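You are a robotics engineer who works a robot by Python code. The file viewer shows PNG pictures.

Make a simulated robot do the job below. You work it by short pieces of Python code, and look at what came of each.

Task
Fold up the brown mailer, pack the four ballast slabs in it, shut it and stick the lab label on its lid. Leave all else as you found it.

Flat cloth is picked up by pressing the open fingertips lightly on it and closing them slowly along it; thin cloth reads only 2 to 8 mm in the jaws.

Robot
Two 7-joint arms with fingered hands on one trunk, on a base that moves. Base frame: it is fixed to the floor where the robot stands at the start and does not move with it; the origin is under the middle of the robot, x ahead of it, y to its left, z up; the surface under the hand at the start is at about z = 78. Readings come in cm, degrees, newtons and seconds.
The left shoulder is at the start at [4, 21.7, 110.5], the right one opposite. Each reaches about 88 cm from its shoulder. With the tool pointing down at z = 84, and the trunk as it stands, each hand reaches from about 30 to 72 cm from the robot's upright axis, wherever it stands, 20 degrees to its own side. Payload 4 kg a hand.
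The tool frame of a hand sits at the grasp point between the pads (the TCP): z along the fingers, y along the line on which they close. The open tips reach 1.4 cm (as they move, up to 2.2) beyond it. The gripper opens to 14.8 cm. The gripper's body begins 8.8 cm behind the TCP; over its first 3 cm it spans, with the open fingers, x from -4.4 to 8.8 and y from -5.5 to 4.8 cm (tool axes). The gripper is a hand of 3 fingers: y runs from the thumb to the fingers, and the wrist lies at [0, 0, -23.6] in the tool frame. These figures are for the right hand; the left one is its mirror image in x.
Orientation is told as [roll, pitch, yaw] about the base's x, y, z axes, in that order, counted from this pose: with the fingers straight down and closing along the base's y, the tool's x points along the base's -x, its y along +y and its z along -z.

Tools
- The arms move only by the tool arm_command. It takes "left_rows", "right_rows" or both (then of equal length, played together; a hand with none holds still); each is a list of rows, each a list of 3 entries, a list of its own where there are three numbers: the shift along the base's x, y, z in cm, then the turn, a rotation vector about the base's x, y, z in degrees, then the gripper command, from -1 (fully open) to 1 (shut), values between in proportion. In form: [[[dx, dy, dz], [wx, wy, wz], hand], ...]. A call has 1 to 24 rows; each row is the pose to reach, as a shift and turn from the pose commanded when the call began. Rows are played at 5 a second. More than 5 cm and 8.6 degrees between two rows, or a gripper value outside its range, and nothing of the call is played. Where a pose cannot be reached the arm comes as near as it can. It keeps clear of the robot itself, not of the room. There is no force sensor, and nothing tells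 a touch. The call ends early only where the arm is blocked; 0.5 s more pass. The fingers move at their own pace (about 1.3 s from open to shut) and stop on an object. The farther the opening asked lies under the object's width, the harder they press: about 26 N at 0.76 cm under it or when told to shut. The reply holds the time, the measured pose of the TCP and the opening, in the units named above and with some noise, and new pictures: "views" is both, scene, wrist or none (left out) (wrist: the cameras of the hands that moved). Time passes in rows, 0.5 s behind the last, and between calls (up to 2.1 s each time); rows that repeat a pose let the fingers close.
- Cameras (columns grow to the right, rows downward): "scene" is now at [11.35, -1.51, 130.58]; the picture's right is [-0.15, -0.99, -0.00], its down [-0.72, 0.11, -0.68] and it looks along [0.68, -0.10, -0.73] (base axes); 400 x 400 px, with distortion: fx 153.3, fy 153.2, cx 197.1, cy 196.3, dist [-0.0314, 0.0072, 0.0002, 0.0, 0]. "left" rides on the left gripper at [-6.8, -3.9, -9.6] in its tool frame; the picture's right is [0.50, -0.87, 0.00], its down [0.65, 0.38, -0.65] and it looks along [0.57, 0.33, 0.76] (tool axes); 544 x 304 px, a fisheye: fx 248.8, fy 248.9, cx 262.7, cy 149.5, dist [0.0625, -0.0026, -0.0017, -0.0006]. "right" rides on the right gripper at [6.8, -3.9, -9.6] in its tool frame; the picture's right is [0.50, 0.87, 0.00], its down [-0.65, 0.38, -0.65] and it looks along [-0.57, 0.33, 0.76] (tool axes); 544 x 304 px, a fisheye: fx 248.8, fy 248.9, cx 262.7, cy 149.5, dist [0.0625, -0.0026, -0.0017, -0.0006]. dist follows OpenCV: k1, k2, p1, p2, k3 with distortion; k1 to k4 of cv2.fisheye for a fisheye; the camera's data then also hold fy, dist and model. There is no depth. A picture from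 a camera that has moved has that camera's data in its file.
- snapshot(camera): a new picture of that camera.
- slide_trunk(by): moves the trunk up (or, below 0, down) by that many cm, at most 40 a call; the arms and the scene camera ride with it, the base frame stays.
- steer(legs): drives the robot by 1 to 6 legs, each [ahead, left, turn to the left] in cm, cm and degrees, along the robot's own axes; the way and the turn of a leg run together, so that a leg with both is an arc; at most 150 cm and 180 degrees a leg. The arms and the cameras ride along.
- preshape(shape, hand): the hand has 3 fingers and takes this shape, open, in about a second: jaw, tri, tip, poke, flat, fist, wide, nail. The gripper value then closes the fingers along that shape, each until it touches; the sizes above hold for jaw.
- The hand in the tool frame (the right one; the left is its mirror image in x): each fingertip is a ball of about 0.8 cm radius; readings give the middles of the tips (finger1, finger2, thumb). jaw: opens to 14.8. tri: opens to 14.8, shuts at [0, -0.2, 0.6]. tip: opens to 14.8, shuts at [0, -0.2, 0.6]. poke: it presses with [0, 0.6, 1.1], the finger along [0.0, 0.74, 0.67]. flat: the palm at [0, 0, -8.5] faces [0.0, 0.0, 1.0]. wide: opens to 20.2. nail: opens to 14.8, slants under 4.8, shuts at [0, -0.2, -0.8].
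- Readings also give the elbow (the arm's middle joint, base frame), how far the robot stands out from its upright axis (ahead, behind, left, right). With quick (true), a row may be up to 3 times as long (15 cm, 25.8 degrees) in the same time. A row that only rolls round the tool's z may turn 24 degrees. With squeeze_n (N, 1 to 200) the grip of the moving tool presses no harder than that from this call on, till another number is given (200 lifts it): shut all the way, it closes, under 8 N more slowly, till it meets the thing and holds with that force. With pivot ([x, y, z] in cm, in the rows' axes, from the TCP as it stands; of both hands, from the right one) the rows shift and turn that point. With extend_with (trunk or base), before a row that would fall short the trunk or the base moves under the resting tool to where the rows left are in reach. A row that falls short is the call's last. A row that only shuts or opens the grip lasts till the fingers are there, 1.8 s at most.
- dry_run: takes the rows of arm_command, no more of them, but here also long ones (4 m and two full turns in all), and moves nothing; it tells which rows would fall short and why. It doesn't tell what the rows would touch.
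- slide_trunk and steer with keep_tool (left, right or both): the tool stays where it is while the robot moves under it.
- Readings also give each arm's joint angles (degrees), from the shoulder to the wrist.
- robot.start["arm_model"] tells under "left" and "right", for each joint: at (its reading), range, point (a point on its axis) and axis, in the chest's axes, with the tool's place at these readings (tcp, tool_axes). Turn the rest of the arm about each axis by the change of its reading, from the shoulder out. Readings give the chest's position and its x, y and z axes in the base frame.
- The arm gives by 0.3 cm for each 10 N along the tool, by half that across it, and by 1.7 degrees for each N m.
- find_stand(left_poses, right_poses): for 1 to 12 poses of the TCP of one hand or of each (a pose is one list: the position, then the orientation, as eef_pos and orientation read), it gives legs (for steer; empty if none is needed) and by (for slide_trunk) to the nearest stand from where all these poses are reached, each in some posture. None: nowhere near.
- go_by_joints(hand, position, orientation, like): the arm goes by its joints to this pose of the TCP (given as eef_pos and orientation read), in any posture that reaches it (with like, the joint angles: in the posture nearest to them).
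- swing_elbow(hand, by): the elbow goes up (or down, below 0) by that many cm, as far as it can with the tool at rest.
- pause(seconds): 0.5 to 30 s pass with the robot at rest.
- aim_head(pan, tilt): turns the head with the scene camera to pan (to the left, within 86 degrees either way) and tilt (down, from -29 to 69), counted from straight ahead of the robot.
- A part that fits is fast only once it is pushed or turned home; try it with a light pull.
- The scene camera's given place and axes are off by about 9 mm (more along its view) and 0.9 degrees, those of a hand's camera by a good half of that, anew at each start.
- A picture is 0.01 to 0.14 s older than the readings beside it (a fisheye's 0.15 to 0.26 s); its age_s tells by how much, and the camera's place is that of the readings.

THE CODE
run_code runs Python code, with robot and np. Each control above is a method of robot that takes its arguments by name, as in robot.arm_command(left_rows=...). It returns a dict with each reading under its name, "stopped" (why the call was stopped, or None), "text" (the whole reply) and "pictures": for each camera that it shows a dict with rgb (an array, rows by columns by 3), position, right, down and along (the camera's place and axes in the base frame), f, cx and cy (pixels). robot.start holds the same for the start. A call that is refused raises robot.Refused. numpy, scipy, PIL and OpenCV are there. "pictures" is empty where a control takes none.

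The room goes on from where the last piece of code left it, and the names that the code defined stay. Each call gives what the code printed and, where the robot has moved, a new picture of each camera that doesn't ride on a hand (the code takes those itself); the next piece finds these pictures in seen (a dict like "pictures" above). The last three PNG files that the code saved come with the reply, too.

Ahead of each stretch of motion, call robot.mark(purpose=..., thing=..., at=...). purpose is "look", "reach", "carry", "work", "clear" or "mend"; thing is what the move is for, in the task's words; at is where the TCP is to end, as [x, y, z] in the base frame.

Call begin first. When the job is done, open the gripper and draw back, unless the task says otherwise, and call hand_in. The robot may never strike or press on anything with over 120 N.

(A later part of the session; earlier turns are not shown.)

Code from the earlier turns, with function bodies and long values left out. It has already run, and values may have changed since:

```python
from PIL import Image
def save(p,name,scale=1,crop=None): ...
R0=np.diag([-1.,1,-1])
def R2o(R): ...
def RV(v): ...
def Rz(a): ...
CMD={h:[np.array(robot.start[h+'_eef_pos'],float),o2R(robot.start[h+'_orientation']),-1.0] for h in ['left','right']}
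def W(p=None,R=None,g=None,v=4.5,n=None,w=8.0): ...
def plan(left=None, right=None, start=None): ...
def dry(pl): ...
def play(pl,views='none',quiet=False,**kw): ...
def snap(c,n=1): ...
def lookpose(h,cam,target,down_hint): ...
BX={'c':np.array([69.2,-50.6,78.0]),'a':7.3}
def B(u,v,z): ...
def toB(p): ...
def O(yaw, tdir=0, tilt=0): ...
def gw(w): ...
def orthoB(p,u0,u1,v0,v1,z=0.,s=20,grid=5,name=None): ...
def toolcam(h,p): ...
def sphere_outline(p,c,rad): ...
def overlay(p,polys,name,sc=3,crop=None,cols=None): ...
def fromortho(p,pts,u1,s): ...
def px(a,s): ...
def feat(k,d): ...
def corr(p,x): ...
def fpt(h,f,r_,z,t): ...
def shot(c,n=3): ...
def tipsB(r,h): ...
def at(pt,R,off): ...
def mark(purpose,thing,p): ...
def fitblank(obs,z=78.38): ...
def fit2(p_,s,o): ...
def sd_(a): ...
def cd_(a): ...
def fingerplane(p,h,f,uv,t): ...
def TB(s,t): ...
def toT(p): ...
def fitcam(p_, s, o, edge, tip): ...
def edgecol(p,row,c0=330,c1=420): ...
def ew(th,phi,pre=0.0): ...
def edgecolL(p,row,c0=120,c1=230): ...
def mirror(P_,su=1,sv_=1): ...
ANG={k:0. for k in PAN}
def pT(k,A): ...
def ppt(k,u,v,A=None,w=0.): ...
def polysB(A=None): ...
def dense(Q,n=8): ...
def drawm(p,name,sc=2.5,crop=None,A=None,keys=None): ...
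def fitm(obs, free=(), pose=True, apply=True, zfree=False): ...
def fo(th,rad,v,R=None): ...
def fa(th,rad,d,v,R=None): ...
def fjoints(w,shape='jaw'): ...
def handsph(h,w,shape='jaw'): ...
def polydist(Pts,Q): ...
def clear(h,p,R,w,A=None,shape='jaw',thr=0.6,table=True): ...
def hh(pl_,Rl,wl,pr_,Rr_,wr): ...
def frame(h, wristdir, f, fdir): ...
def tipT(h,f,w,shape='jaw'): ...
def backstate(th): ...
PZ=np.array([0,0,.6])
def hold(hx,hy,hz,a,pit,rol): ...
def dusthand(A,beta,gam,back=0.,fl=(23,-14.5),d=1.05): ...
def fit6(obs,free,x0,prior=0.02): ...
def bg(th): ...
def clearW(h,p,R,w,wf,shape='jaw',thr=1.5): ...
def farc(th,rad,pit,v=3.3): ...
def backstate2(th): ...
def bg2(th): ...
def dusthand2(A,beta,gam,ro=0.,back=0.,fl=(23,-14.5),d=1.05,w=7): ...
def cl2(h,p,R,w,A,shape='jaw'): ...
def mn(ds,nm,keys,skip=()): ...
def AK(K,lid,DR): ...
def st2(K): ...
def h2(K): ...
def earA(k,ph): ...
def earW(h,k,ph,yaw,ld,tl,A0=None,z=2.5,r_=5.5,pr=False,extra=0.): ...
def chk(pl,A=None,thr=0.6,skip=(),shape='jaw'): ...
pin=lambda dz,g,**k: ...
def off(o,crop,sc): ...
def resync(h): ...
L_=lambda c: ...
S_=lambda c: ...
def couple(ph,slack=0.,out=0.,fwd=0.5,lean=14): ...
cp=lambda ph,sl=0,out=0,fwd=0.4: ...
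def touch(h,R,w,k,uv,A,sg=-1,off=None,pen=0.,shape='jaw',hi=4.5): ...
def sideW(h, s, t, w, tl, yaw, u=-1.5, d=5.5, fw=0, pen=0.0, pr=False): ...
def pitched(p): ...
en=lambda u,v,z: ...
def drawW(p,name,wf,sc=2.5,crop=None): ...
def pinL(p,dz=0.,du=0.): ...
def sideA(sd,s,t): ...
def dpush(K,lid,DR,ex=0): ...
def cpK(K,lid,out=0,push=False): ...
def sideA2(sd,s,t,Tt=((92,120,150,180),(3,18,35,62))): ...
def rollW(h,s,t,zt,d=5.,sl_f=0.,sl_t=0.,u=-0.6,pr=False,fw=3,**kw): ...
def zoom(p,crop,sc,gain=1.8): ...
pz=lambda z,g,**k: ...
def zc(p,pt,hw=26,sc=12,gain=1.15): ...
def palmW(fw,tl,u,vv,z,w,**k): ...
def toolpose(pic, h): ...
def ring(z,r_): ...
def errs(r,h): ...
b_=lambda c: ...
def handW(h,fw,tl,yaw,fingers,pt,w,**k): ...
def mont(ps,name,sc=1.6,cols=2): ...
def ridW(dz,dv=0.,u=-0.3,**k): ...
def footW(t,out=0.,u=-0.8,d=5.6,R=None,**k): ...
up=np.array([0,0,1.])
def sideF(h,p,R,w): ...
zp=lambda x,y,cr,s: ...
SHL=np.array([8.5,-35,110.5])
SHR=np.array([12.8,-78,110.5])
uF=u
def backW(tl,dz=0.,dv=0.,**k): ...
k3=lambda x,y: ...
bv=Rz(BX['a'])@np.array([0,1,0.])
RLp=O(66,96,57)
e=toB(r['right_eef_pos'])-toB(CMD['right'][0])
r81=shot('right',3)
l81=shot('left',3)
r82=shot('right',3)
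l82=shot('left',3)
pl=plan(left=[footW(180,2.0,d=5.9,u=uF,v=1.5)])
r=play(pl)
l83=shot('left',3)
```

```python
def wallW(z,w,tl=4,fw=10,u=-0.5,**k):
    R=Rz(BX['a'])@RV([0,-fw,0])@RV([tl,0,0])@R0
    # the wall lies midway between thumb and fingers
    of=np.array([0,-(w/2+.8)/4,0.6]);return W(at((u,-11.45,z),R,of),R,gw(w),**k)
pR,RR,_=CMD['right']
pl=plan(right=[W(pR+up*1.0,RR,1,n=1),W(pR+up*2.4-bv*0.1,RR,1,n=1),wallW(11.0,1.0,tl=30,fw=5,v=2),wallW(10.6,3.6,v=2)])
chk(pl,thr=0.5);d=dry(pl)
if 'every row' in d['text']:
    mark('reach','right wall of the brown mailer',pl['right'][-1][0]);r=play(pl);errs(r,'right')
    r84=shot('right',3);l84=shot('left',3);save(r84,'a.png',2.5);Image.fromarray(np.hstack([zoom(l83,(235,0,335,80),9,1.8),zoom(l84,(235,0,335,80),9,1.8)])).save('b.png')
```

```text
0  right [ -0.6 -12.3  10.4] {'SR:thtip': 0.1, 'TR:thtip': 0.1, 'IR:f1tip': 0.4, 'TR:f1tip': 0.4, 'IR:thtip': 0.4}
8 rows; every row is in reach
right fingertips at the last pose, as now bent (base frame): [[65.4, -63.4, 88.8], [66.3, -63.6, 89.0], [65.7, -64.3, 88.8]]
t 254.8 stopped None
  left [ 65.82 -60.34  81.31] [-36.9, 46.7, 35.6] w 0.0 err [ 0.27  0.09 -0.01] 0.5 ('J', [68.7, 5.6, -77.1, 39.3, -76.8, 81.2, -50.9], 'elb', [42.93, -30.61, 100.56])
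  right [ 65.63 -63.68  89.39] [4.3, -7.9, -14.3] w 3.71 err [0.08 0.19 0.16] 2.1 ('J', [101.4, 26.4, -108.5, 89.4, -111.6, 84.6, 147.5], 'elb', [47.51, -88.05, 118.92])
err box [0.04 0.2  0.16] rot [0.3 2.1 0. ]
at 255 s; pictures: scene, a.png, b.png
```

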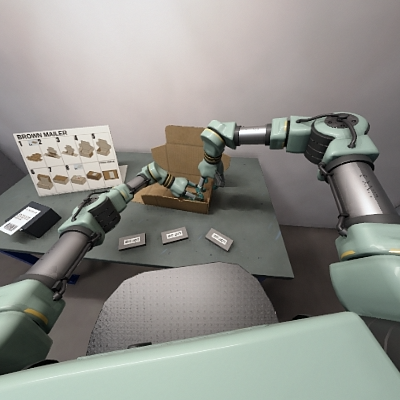

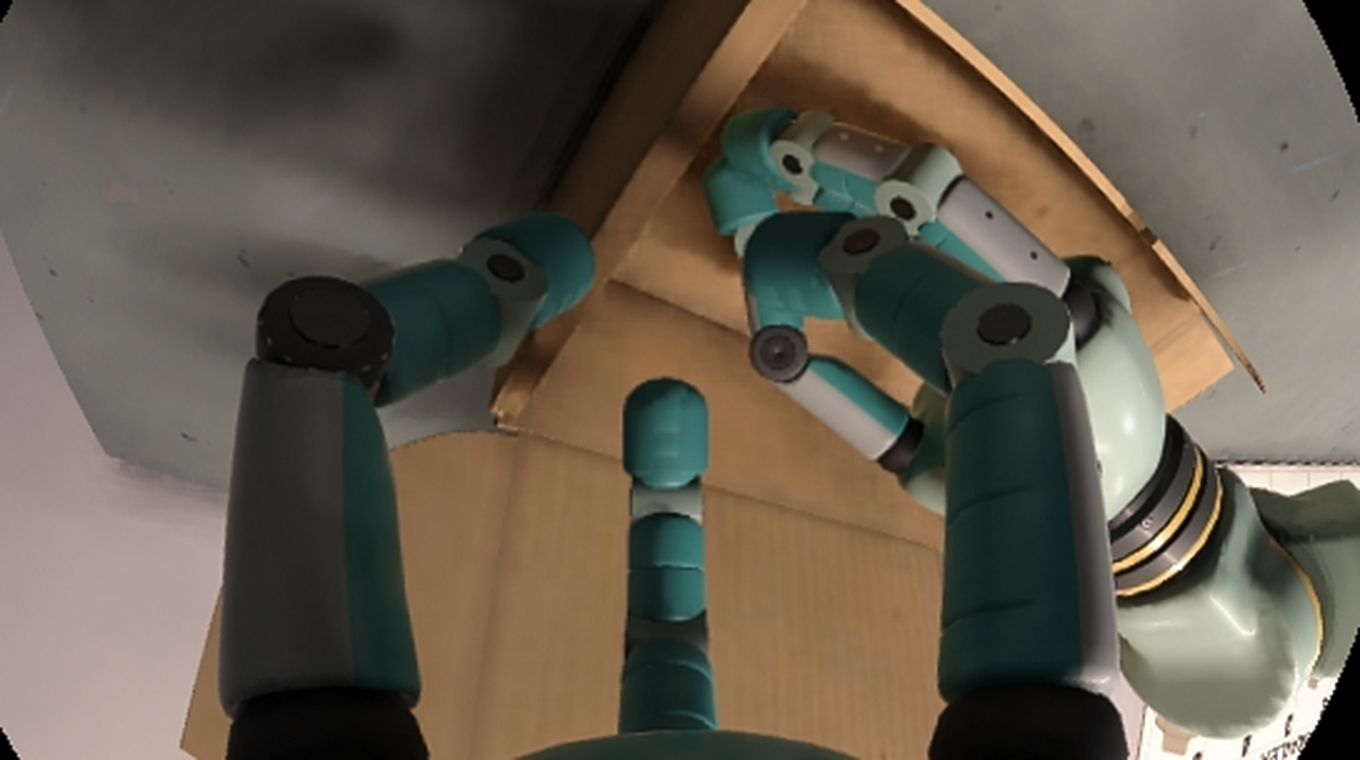

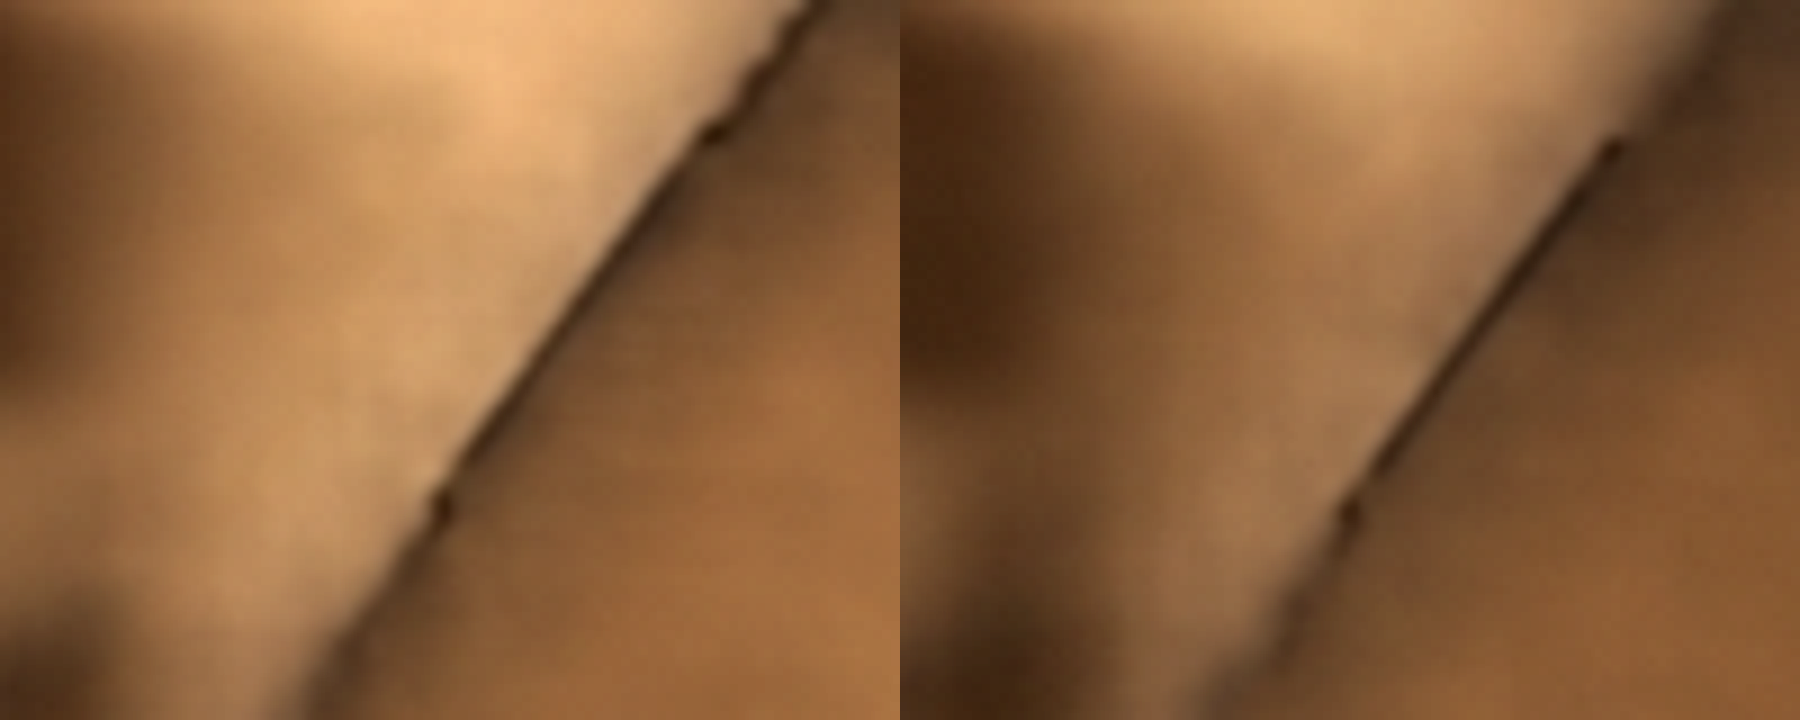

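```python
ANG.update(SR=90,TR=75,IR=105)
drawm(r84,'a.png',keys=['SR','TR','F','K','base','FEL','IL','SL','lid','DR']);s84=shot('scene',3);drawm(s84,'b.png',7,(110,110,260,230))
```

```text
at 255 s; pictures: a.png, b.png
```

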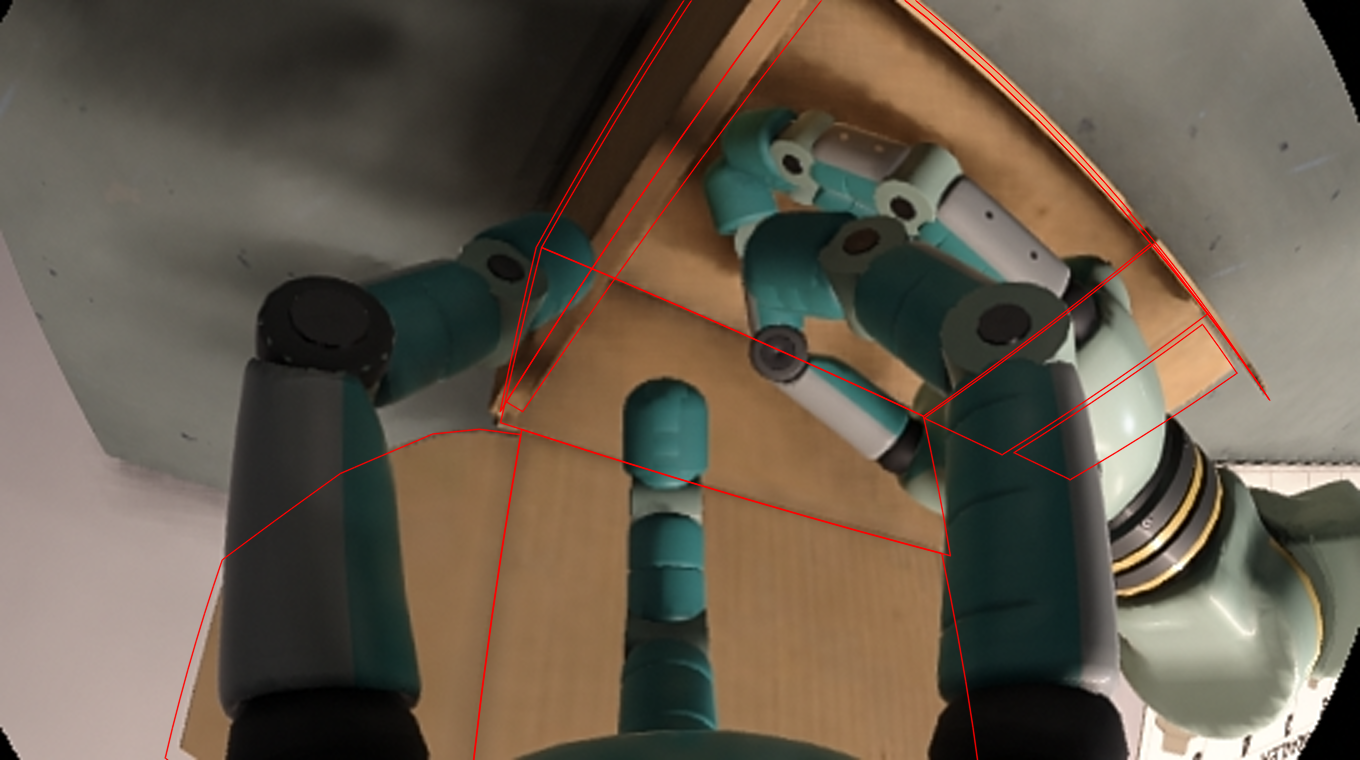

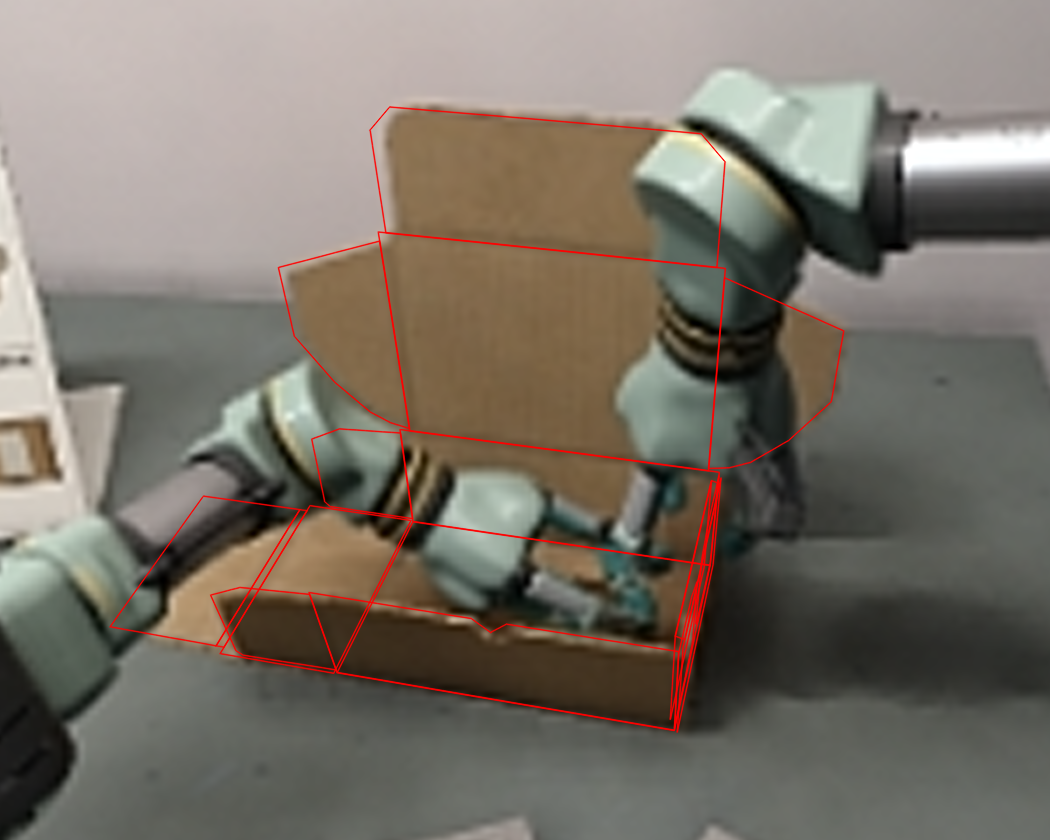

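```python
BXc=dict(BX);BX['c']=BX['c']-bv*0.15
BT={'c':np.array([62.8,-57.5,78.]),'a':3.5}
def inT(f):
    sv=dict(BX);BX.update(BT)
    try: return f()
    finally: BX.update(sv)
hov=inT(lambda:W(B(3.5,24.5,8.5),O(72,96,50),1,v=4))
print(np.round(toB(hov['p']),1))
L_=[W(B(-2.2,-2,7.2),RLp,1,v=3),W(B(-3,8,11),O(70,100,53),1,v=4),W(B(-4.5,17,11.5),O(78,106,52),1,v=4),hov]
R_=[None,wallW(7.5,3.6,v=2),wallW(5.8,3.4,v=2),wallW(5.8,0,n=4)]
pl=plan(left=L_,right=R_);chk(pl,thr=0.9);d=dry(pl)
```

```text
[-9.  19.2  8.5]
3  right [ -0.6 -10.7  10.2] {'SR:thtip': 0.8, 'TR:thtip': 0.8}
4  right [ -0.6 -10.8   9.2] {'SR:thtip': 0.7, 'TR:thtip': 0.7, 'IR:f1tip': 0.8, 'IR:f2tip': 0.8, 'TR:f2tip': 0.8, 'TR:f1tip': 0.9}
5  right [ -0.6 -10.8   8.1] {'SR:thtip': 0.7, 'IR:f1tip': 0.8, 'IR:f2tip': 0.8}
6  right [ -0.6 -10.9   7.6] {'SR:thtip': 0.7, 'IR:f1tip': 0.7, 'IR:f2tip': 0.7}
7  right [ -0.6 -10.9   7. ] {'SR:thtip': 0.7, 'IR:f1tip': 0.7, 'IR:f2tip': 0.7}
8  right [ -0.6 -10.9   6.4] {'SR:thtip': 0.7, 'IR:f1tip': 0.7, 'IR:f2tip': 0.7}
9  right [ -0.6 -11.    6.4] {'SR:thtip': 0.4, 'IR:f1tip': 0.4, 'IR:f2tip': 0.4, 'FER:thtip': 0.6, 'IR:f1L1': 0.7, 'IR:f2L1': 0.7, 'FER:f1tip': 0.8}
10  right [ -0.6 -11.1   6.4] {'SR:thtip': 0.0, 'IR:f2tip': 0.1, 'IR:f1tip': 0.1, 'FER:thtip': 0.3, 'IR:f1L1': 0.4, 'IR:f2L1': 0.4, 'FER:f1tip': 0.4}
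11  left [-7.9 18.7  9.2] {'FEL:f1tip': 0.4, 'FEL:f1L1': 0.8, 'FEL:f2tip': 0.8} right [ -0.6 -11.2   6.4] {'SR:thtip': -0.3, 'IR:f1tip': -0.3, 'IR:f2tip': -0.3, 'FER:thtip': -0.0, 'IR:f2L1': 0.1, 'IR:f1L1': 0.1, 'FER:f1tip': 0.1}
12  left [-9.  19.2  8.5] {'FEL:f1tip': 0.4, 'FEL:thtip': 0.6, 'FEL:f2tip': 0.8} right [ -0.6 -11.3   6.4] {'SR:thtip': -0.6, 'IR:f1tip': -0.6, 'IR:f2tip': -0.6, 'FER:thtip': -0.3, 'IR:f2L1': -0.2, 'IR:f1L1': -0.2, 'FER:f1tip': -0.2}
13 rows; every row is in reach
left fingertips at the last pose, as now bent (base frame): [[64.8, -33.1, 85.6], [64.5, -33.7, 86.4], [65.5, -33.4, 86.3]]
right fingertips at the last pose, as now bent (base frame): [[63.7, -62.6, 83.8], [68.1, -63.7, 84.5], [65.0, -66.9, 83.8]]
at 255 s; pictures: scene
```

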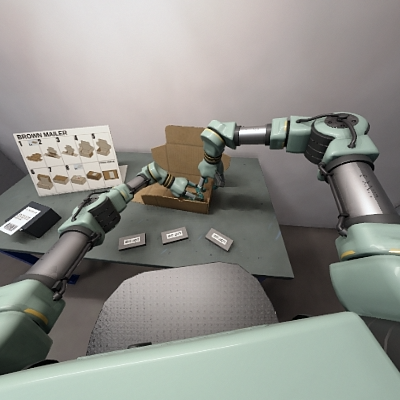

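```python
L_=[W(B(-2.2,-2,7.2),RLp,1,v=3),W(B(-2.5,8,11),O(70,100,53),1,v=4),W(B(-2.8,17,11.8),O(76,104,51),1,v=4),W(B(-2.8,23.5,11.0),O(80,106,50),1,v=4)]
pl=plan(left=L_,right=R_);chk({'left':pl['left']},thr=1.5)
if 'every row' in dry(pl)['text']:
    mark('reach','right wall of the brown mailer',pl['right'][-1][0]);r=play(pl);errs(r,'right');print(np.round(tipsB(r,'right'),2))
    r85=shot('right',3);l85=shot('left',3);drawm(r85,'a.png',keys=['SR','TR','F','K','base','FEL','IL','SL','lid','DR']);drawm(l85,'b.png')
```

```text
13 rows; left hand would fall short: row 10, 11, 12, 13 (row 10: the arm is stretched; short by 0.9 cm and 1.0 degrees; no clear posture reaches the last pose from here; it does with the base 10.0 cm ahead and 0.0 to the left; it does with the tool turned by [-13.0, -18.0, 21.0] degrees about the base axes; with extend_with the robot looks for a place from which the rows are in reach)
left fingertips at the last pose, as now bent (base frame): [[71.8, -30.5, 88.1], [71.4, -31.0, 88.8], [72.4, -30.8, 88.9]]
right fingertips at the last pose, as now bent (base frame): [[63.7, -62.6, 83.8], [68.1, -63.7, 84.5], [65.0, -66.9, 83.8]]
at 255 s; pictures: scene
```

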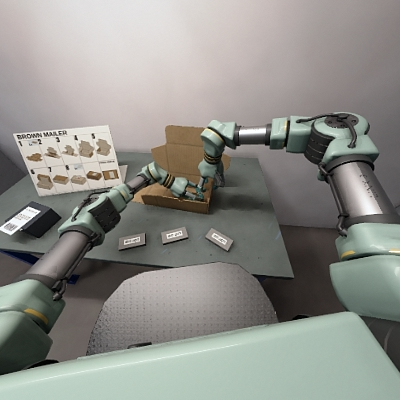

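```python
L_=[W(B(-2.0,-2,7.5),RLp,1,v=3),W(B(-3,6,13),O(73,101,54),1,v=4),W(B(-6.5,13,14.5),O(82,108,52),1,v=4),W(B(-10,20,13.5),O(90,114,50),1,v=4)]
pl=plan(left=L_,right=R_);chk({'left':pl['left']},thr=1.5)
if 'every row' in dry(pl)['text']:
    mark('reach','right wall of the brown mailer',pl['right'][-1][0]);r=play(pl);errs(r,'right');print(np.round(tipsB(r,'right'),2))
    r85=shot('right',3);l85=shot('left',3);drawm(r85,'a.png',keys=['SR','TR','F','K','base','FEL','IL','SL','lid','DR']);drawm(l85,'b.png')
```

```text
12 rows; every row is in reach
left fingertips at the last pose, as now bent (base frame): [[64.0, -32.1, 90.6], [63.7, -32.7, 91.4], [64.7, -32.3, 91.3]]
right fingertips at the last pose, as now bent (base frame): [[63.7, -62.6, 83.8], [68.1, -63.7, 84.5], [65.0, -66.9, 83.8]]
t 258.6 stopped None
  left [ 64.13 -31.92  91.61] [-25.6, 44.4, 65.1] w 0.0 err [ 0.12 -0.11  0.11] 0.2 ('J', [76.1, 45.2, -75.7, 70.2, -78.3, 82.5, -28.4], 'elb', [33.55, -8.32, 107.47])
  right [ 65.54 -64.36  84.57] [4.2, -7.9, -14.3] w 2.37 err [0.14 0.09 0.17] 2.1 ('J', [96.4, 26.8, -110.2, 89.1, -114.3, 79.7, 150.0], 'elb', [48.07, -88.48, 116.3])
err box [0.11 0.12 0.17] rot [ 0.2  2.1 -0. ]
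[[ -1.   -10.56   6.49]
 [  0.13 -10.54   6.65]
 [ -0.42 -12.53   6.2 ]]
at 259 s; pictures: scene, a.png, b.png
```

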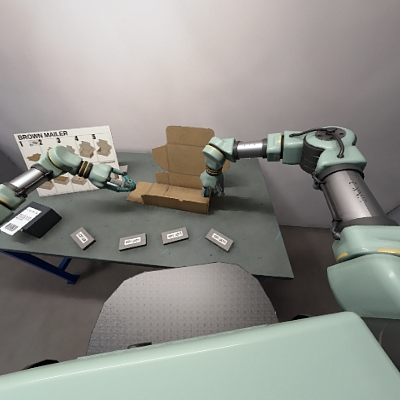

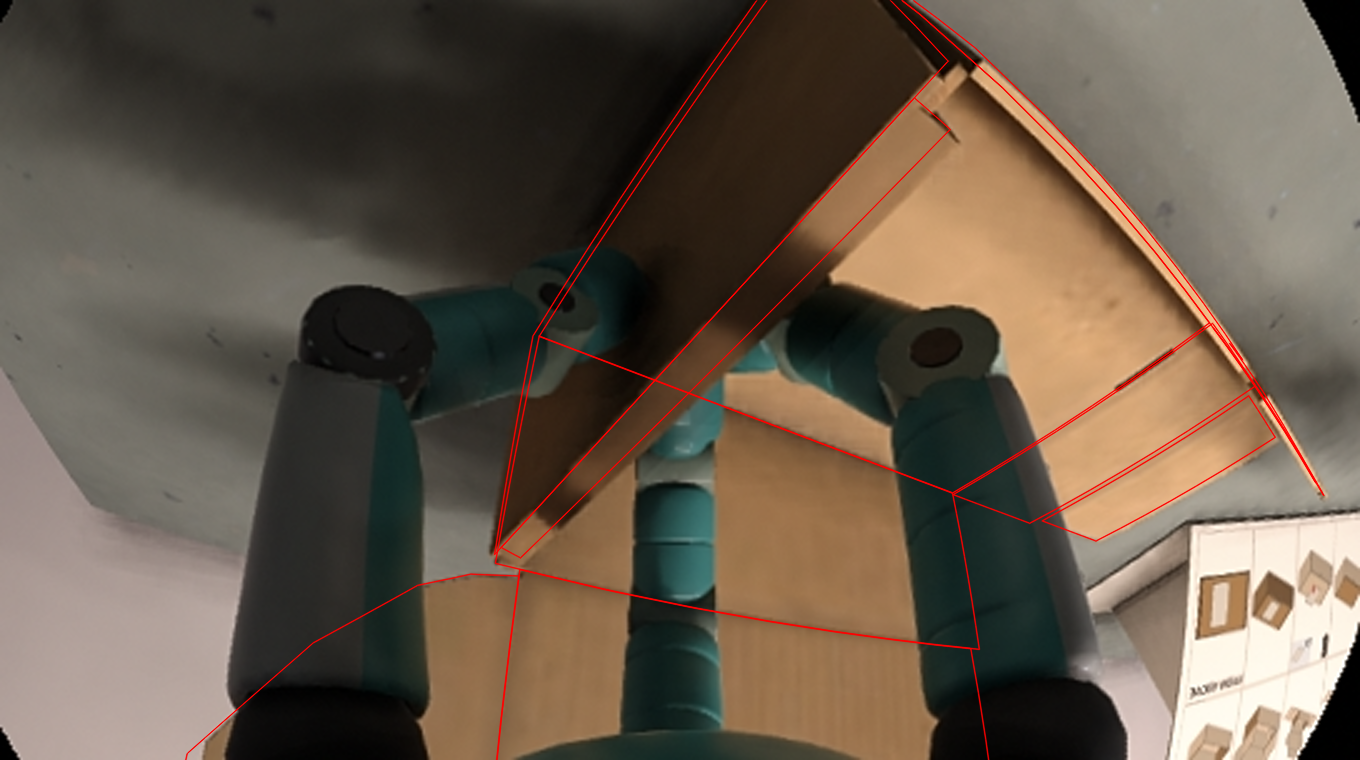

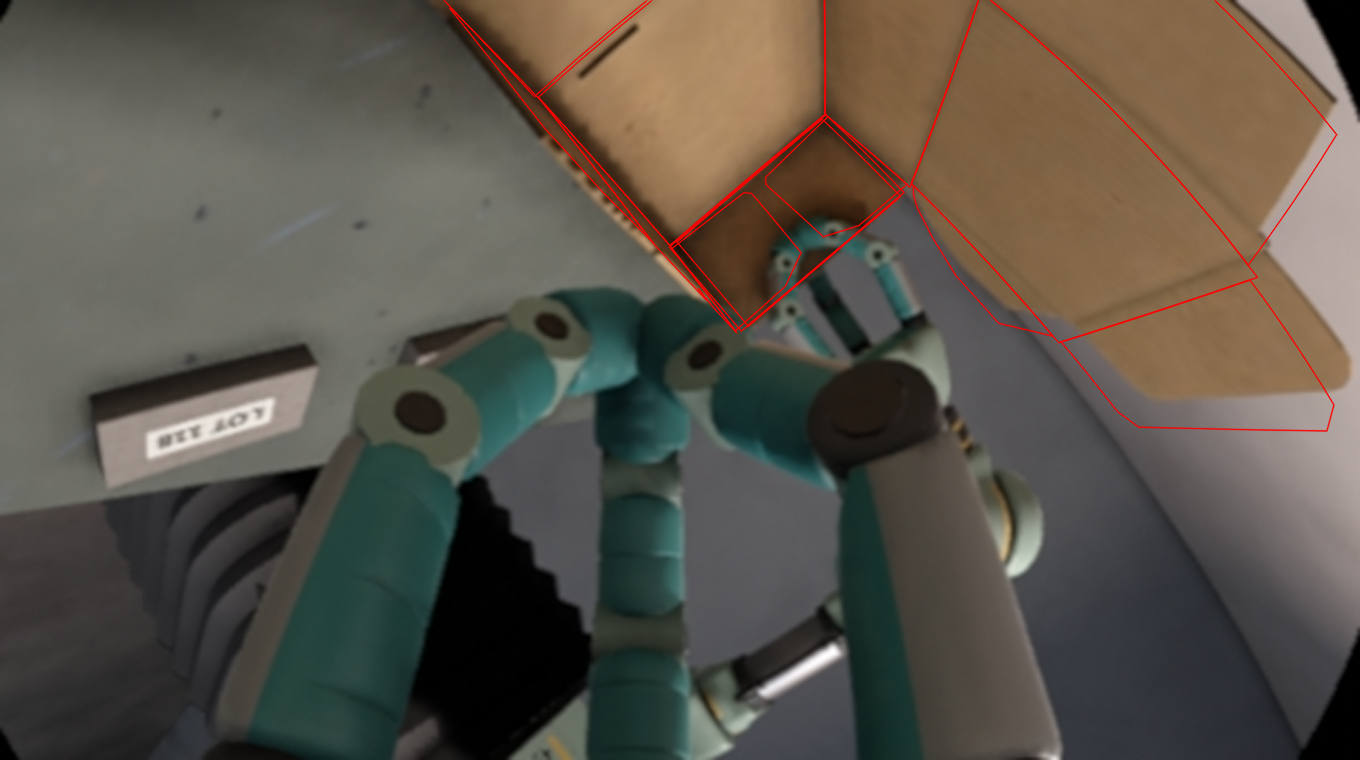

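```python
def carryW(h,b0,b1,dz=0.,**k):
    p,R,g=CMD[h];Q=Rz(b1['a']-b0['a']);return W(b1['c']+Q@(p-b0['c'])+[0,0,dz],Q@R,g,**k)
b0=dict(BX)
pl=plan(right=[carryW('right',b0,BT,v=1.3,w=2.6),carryW('right',b0,BT,-0.8,n=2)])
if 'every row' in dry(pl)['text']:
    mark('mend','brown mailer back in front of the robot',pl['right'][-1][0]);r=play(pl);errs(r,'right');BX.update(BT)
    r86=shot('right',3);l86=shot('left',3);drawm(r86,'a.png');drawm(l86,'b.png')
```

```text
9 rows; every row is in reach
right fingertips at the last pose, as now bent (base frame): [[62.5, -68.2, 83.8], [63.6, -68.2, 84.0], [63.2, -70.2, 83.4]]
t 260.8 stopped None
  left [ 64.1  -31.91  91.8 ] [-25.4, 44.2, 65.0] w 0.0 err [ 0.09 -0.1   0.3 ] 0.5 ('J', [76.2, 45.0, -75.8, 70.1, -78.3, 82.5, -28.5], 'elb', [33.64, -8.24, 107.56])
  right [ 63.01 -68.78  84.46] [4.2, -8.4, 3.4] w 2.35 err [0.13 0.03 0.86] 1.6 ('J', [97.5, 35.7, -111.8, 97.9, -113.8, 75.8, 133.4], 'elb', [45.66, -93.83, 116.54])
err box [0.12 0.06 0.86] rot [-0.3  1.6 -0.1]
at 261 s; pictures: scene, a.png, b.png
```

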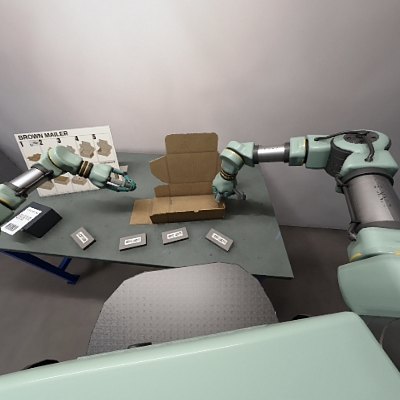

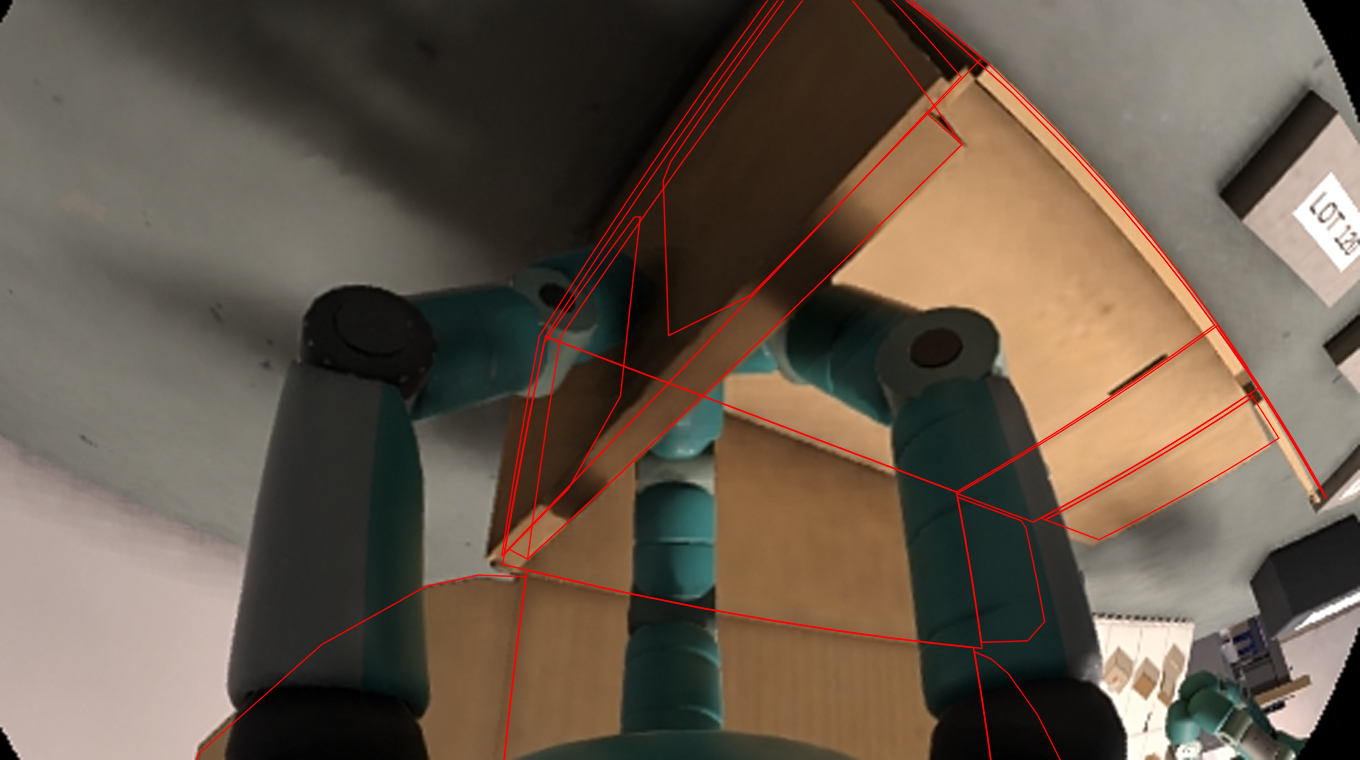

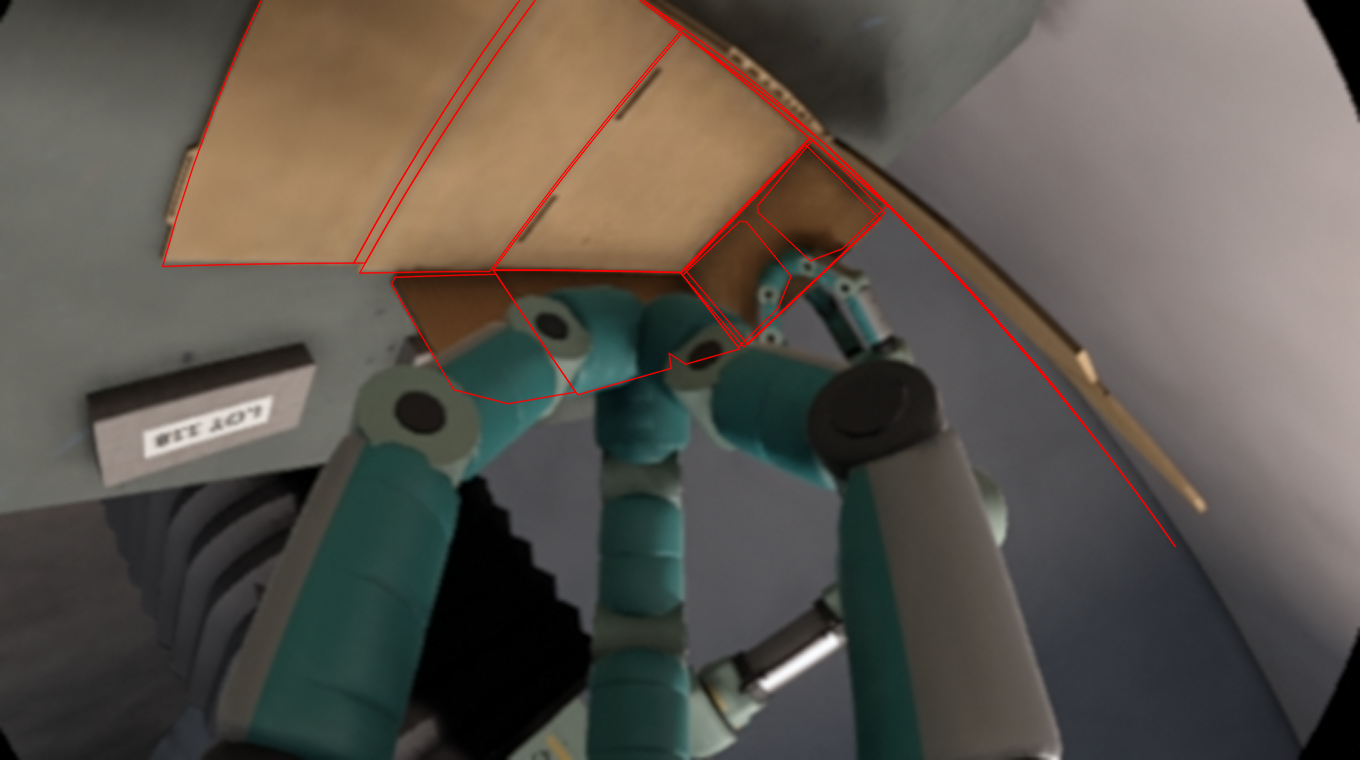

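```python
Image.fromarray(zoom(l86,(240,0,380,100),9,1.3)).save('b.png')
o86=[(l86,2.5,[('IL',-7.13,28.9,(164,262)),('base',5.64,11.18,(660,69)),('base',2.45,11.18,(618,119)),('base',-2.45,11.18,(556,197)),('base',-5.64,11.18,(519,241)),('tuck',38.9,8.9,(1205,510)),('DL',28.0,18.2,(1081,352)),('lid',31.2,10.8,(1104,392)),('FEL',-8.2,18.5,(394,281))]),
(r86,2.5,[('F',-15.97,-11.55,(977,70)),('K',16.1,-11.55,(493,566)),('base',-2.45,11.18,(1110,394)),('base',-5.64,11.18,(1166,356)),('IR',-7.2,-20.7,(955,140)),('K',16.1,-10.8,(517,578))])]
fitm(o86,['K','lid','tuck','DL','F']);drawm(l86,'a.png')
```

```text
pose [ 62.82 -57.82] 3.28 {'K': 88.1, 'lid': -6.2, 'tuck': 2.2, 'DL': -1.1, 'F': 88.2} dz [-0.15  0.33] res [ 2.3 -0.7 -0.7 -0.2 -1.   0.2 -0.1 -1.2  0.7 -0.6  0.1  0.1  1.2  0.9  0.3  0.2  1.3 -1.8 -0.8 -0.8 -0.1  0.7  2.3 -0.8  3.2 -1.5  1.   1.2  0.4
 -1.6]
at 261 s; pictures: b.png, a.png
```

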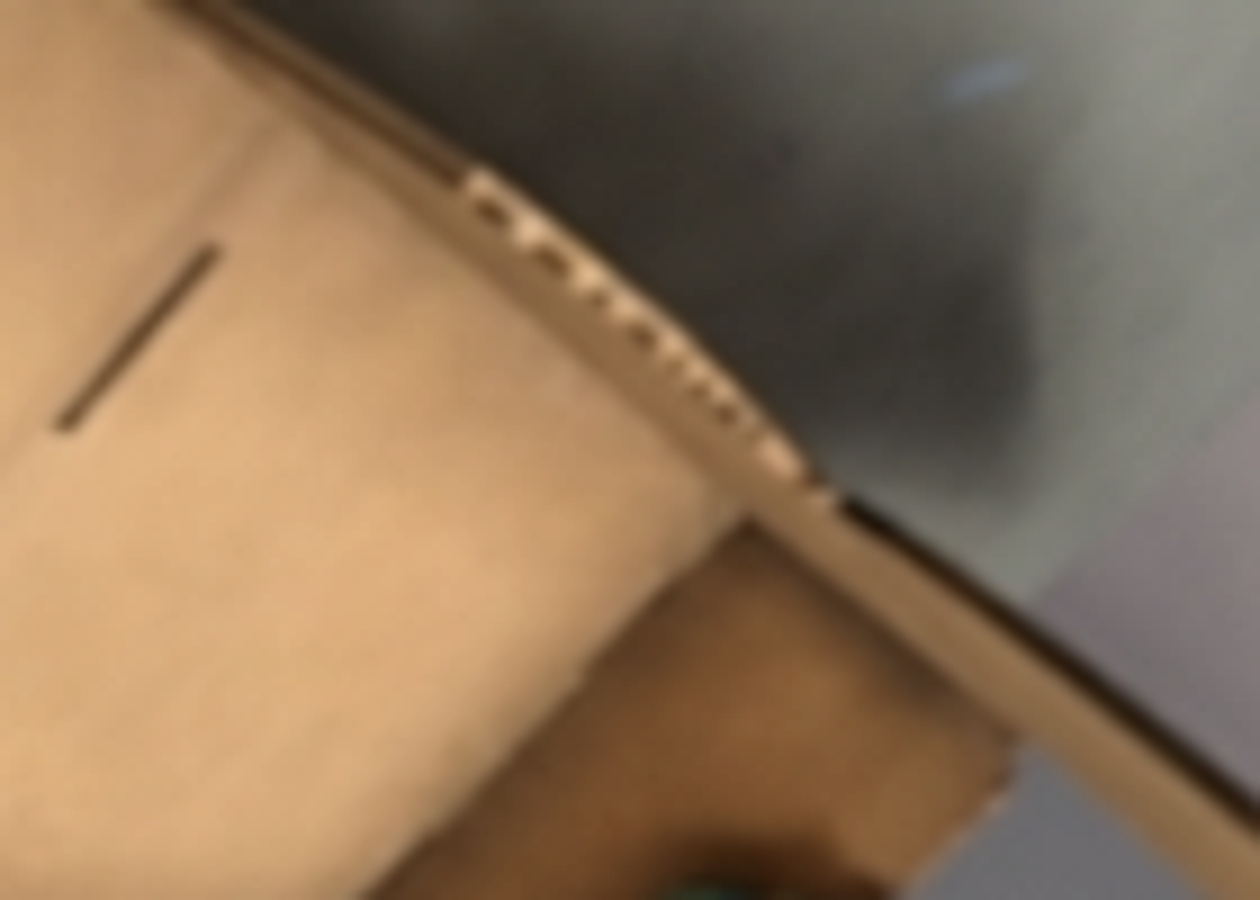

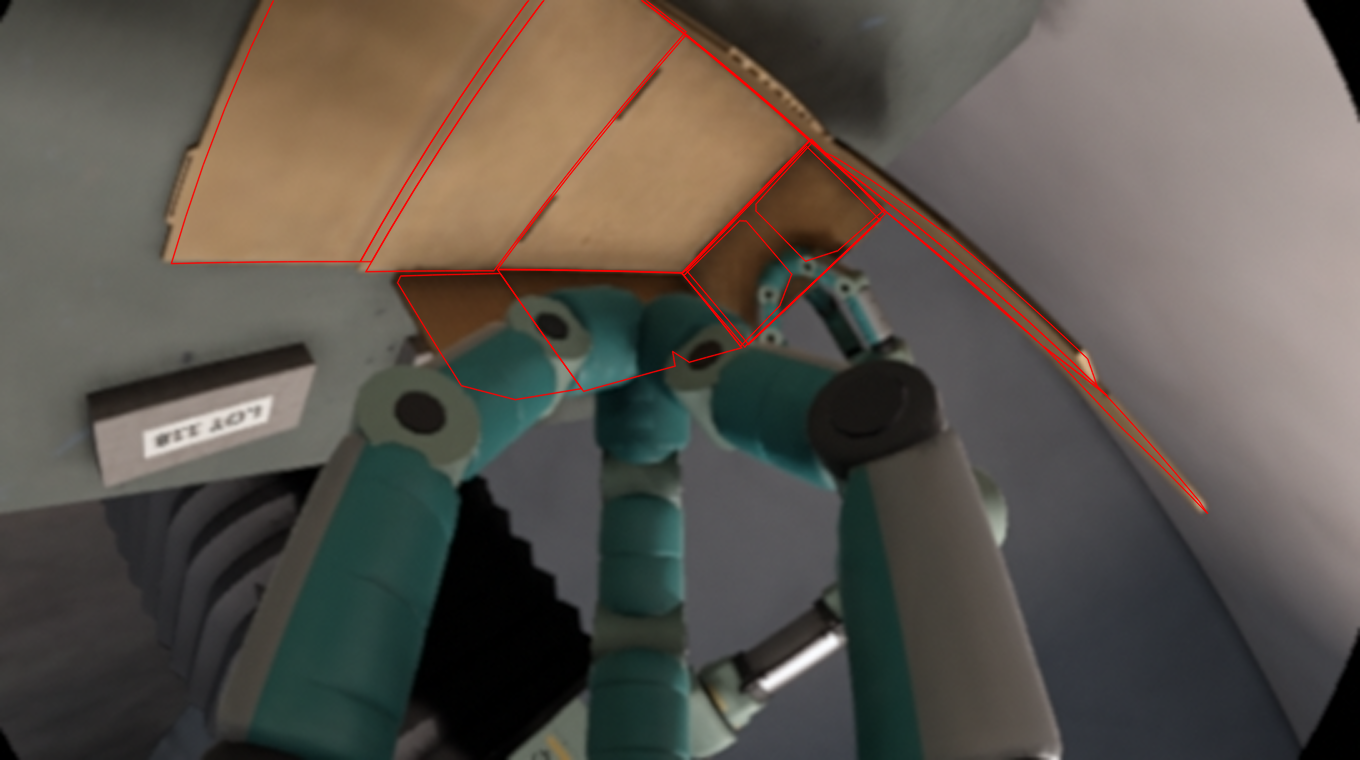

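```python
o86[0][2].extend([('KEL',14.2,18.7,(731,52)),('K',16.1,11.55,(829,137))])
fitm(o86,['K','lid','tuck','DL','F','KEL'])
for ph in (0,15,30,50,70,90,110,132):
    earW('left','KEL',ph,np.interp(ph,[0,132],[74,55]),np.interp(ph,[0,132],[96,112]),51,r_=5.3,pr=True)
print(toB(CMD['left'][0]))
```

```text
pose [ 62.84 -57.71] 3.25 {'K': 84.5, 'lid': -0.3, 'tuck': 0.0, 'DL': -0.2, 'F': 88.1, 'KEL': -0.3} dz [-0.12  0.17] res [ 1.3 -0.8 -0.8 -0.5 -1.1 -0.1 -0.4 -1.3  0.5 -0.7  0.7  0.8  2.1  1.7  0.9  0.9  0.8 -1.8 -0.2 -0.1 -1.2 -0.2 -0.6 -0.6 -0.6  0.9  1.9 -1.4  2.7
 -2.1  1.   1.  -0.5 -1.5]
KEL 0 [12.4 16.9  2.4] f2L2 4.5 {'table:f1L1': 0.6, 'table:f1L2': 0.7, 'table:f1tip': 0.9} 65.9
KEL 15 [10.7 17.8  2.5] f2L2 4.3 {'table:f1L1': 0.8, 'table:f1L2': 0.9} 63.8
KEL 30 [ 8.2 17.8  2.8] f2L2 3.31 {'TL:f1L1': 0.7, 'IL:f1L1': 0.7, 'SL:f1L1': 0.7, 'IL:f1L2': 0.8, 'SL:f1tip': 1.0} 60.7
KEL 50 [ 5.5 16.9  3. ] f2L1 2.48 {'SL:f1L1': 0.9, 'TL:f1L1': 0.9} 57.2
KEL 70 [ 3.5 14.9  3.2] f2L1 1.63 {} 54.2
KEL 90 [ 2.7 12.8  3.3] f2tip 1.27 {} 52.3
KEL 110 [ 2.5 11.   3.3] thtip 1.31 {} 51.3
KEL 132 [3.1 9.1 3.3] thtip 1.44 {} 51.0
[ 2.63 25.8  13.5 ]
at 261 s; pictures: none, as the robot has not moved
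```

```python
def earW(h,k,ph,yaw,ld,tl,A0=None,z=2.5,r_=5.5,pr=False,extra=0.):
    A=dict(A0 or ANG);A[k]=ph;R=O(yaw,ld,tl)
    uv=((7.7+z)*(1 if k[0]=='K' else -1),(11.55+r_)*(1 if k[2]=='L' else -1))
    p,nm,d=touch(h,R,0,k,uv,A,pen=-extra,hi=6)
    if pr: print(k,ph,(yaw,ld,tl),np.round(toB(p+R@PZ),1),nm,d,{a:v for a,v in clear(h,p,R,0,A,thr=2.0).items() if a[:3]!=k and 'f1' not in a},mn(*cl2(h,p,R,0,A),['table','SL']),round(np.linalg.norm(p-23.6*R[:,2]-(SHR if h=='right' else SHL)),1),np.round(p+R@[-7.2,-4.1,-10.8],1))
    return W(p,R,1,v=2.2)
for yaw,ld,tl,r_ in ((90,100,50,6.2),(90,108,50,6.2),(100,108,48,6.2),(90,108,50,5.8),(100,114,48,6.3),(90,100,44,6.3)):
    earW('left','KEL',0,yaw,ld,tl,r_=r_,z=2.8,pr=True,extra=0.6)
```

```text
KEL 0 (90, 100, 50) [12.3 17.8  2.7] f2L2 3.79 {'table:thtip': 2.0} (1.1, 'table:f1L1') 64.5 [ 76.4 -25.6  83.1]
KEL 0 (90, 108, 50) [13.2 17.8  2.6] f2L2 4.64 {'table:thtip': 2.0} (0.9, 'table:f1L1') 62.8 [ 76.2 -25.5  83.6]
KEL 0 (100, 108, 48) [12.3 17.8  2.7] f2L2 3.74 {'table:thtip': 2.0} (1.2, 'table:f1L1') 61.9 [ 74.2 -25.5  83.4]
KEL 0 (90, 108, 50) [13.3 17.4  2.6] f2L2 4.74 {'table:thtip': 2.0} (0.9, 'table:f1L1') 62.9 [ 76.4 -25.9  83.6]
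KEL 0 (100, 114, 48) [12.9 17.8  2.6] f2L2 4.4 {'table:thtip': 1.9} (1.1, 'table:f1L1') 60.8 [ 74.1 -25.4  83.8]
KEL 0 (90, 100, 44) [12.3 17.8  2.7] f2L2 3.72 {'table:thtip': 2.0} (1.3, 'table:f1tip') 64.1 [ 76.4 -25.8  84.4]
at 261 s; pictures: none, as the robot has not moved
```

```python
KS=[(0,100,108,48,6.2),(22,95,108,49,6.0),(45,86,108,50,5.7),(68,76,109,51,5.4),(90,66,110,51,5.3),(112,60,111,51,5.3),(134,55,112,51,5.3)]
ws=[earW('left','KEL',ph,y,l,t,r_=r_,z=2.7 if ph<60 else 2.3,pr=True,extra=0.7 if ph==0 else 0) for ph,y,l,t,r_ in KS]
R_=ws[0]['R'];p0=toB(ws[0]['p'])
ap=[W(B(8.5,24.5,8),O(88,103,49),1,v=3.5),W(B(p0[0],22.5,4.2),R_,1,v=3),W(ws[0]['p'],R_,1,v=2.5)]
pa_=plan(left=ap);chk(pa_,thr=1.2,skip=('table',))
pl=plan(left=ap+ws[1:]);d=dry(pl)
print([round(float(np.hypot(*((p+R@[-7.2,-4.1,-10.8])[:2]-[78.7,-20]))),1) for p,R,g in pl['left']])
```

```text
KEL 0 (100, 108, 48) [12.5 17.8  2.5] f2L2 3.86 {'table:thtip': 1.8} (1.1, 'table:f1L1') 62.1 [ 74.4 -25.5  83.3]
KEL 22 (95, 108, 49) [ 9.1 18.5  2.9] f2L2 3.7 {} (1.0, 'SL:f1L1') 59.0 [ 71.6 -24.9  83.8]
KEL 45 (86, 108, 50) [ 6.  17.6  3.2] f2L2 2.85 {} (1.1, 'SL:f1L1') 55.8 [ 69.5 -26.2  84.6]
KEL 68 (76, 109, 51) [ 3.7 15.4  3. ] f2L1 1.95 {} (0.8, 'SL:f1L1') 53.0 [ 68.2 -28.9  85.2]
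KEL 90 (66, 110, 51) [ 2.6 12.9  3.1] f2tip 1.32 {} (1.0, 'SL:f1L1') 51.4 [ 68.  -32.1  86.5]
KEL 112 (60, 111, 51) [ 2.5 10.8  3.1] thtip 1.31 {} (1.1, 'SL:f1L1') 50.9 [ 68.2 -34.6  87.2]
KEL 134 (55, 112, 51) [3.1 8.9 3.1] thtip 1.44 {} (1.1, 'SL:f1L1') 51.1 [ 69.  -36.8  87.9]
6  left [12.4 18.2  2.9] {'KEL:f2L2': 0.5, 'KEL:f2L3': 1.1}
17 rows; every row is in reach
left fingertips at the last pose, as now bent (base frame): [[65.6, -48.4, 80.6], [65.0, -49.0, 81.1], [65.9, -48.8, 81.5]]
[8.9, 7.7, 6.5, 5.6, 4.7, 5.5, 7.0, 7.7, 8.7, 9.9, 11.1, 12.4, 13.8, 14.9, 16.2, 18.0, 19.4]
at 261 s; pictures: scene
```

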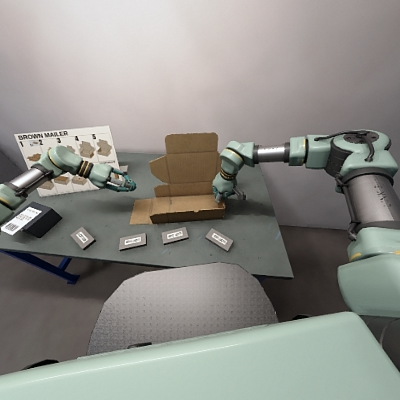

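```python
mark('reach','left back ear of the brown mailer',ws[0]['p']);r=play(pa_,quiet=True);errs(r,'left')
e=np.linalg.norm(np.array(r['left_eef_pos'])-CMD['left'][0])
if e<0.6:
    pl=plan(left=ws[1:5]);mark('work','left back ear of the brown mailer',ws[-1]['p']);r=play(pl,quiet=True);errs(r,'left');errs(r,'right')
    e=np.linalg.norm(np.array(r['left_eef_pos'])-CMD['left'][0])
    if e<0.7: r=play(plan(left=ws[5:]));errs(r,'left');errs(r,'right')
r87=shot('right',3);l87=shot('left',3);drawm(r87,'a.png',A=earA('KEL',134));drawm(l87,'b.png',A=earA('KEL',134))
```

```text
err box [ 0.19 -0.2   0.09] rot [ 0.3  0.2 -0. ]
err box [ 0.09 -0.14  0.1 ] rot [ 0.2  0.5 -0.2]
err box [0.13 0.   0.84] rot [ 0.2  1.7 -0.1]
t 266.8 stopped None
  left [ 65.27 -48.38  81.46] [-45.8, 25.0, 47.3] w 0.0 err [ 0.01 -0.16  0.03] 0.3 ('J', [64.8, 33.8, -79.7, 85.9, -97.2, 44.1, -11.2], 'elb', [36.11, -14.19, 100.25])
  right [ 63.01 -68.8   84.44] [4.2, -8.4, 3.4] w 2.35 err [0.13 0.01 0.84] 1.6 ('J', [97.4, 35.7, -111.8, 97.8, -113.8, 75.8, 133.4], 'elb', [45.66, -93.83, 116.54])
err box [-0.   -0.16  0.03] rot [ 0.2  0.1 -0.3]
err box [0.13 0.   0.84] rot [ 0.2  1.6 -0.1]
at 267 s; pictures: scene, a.png, b.png
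```

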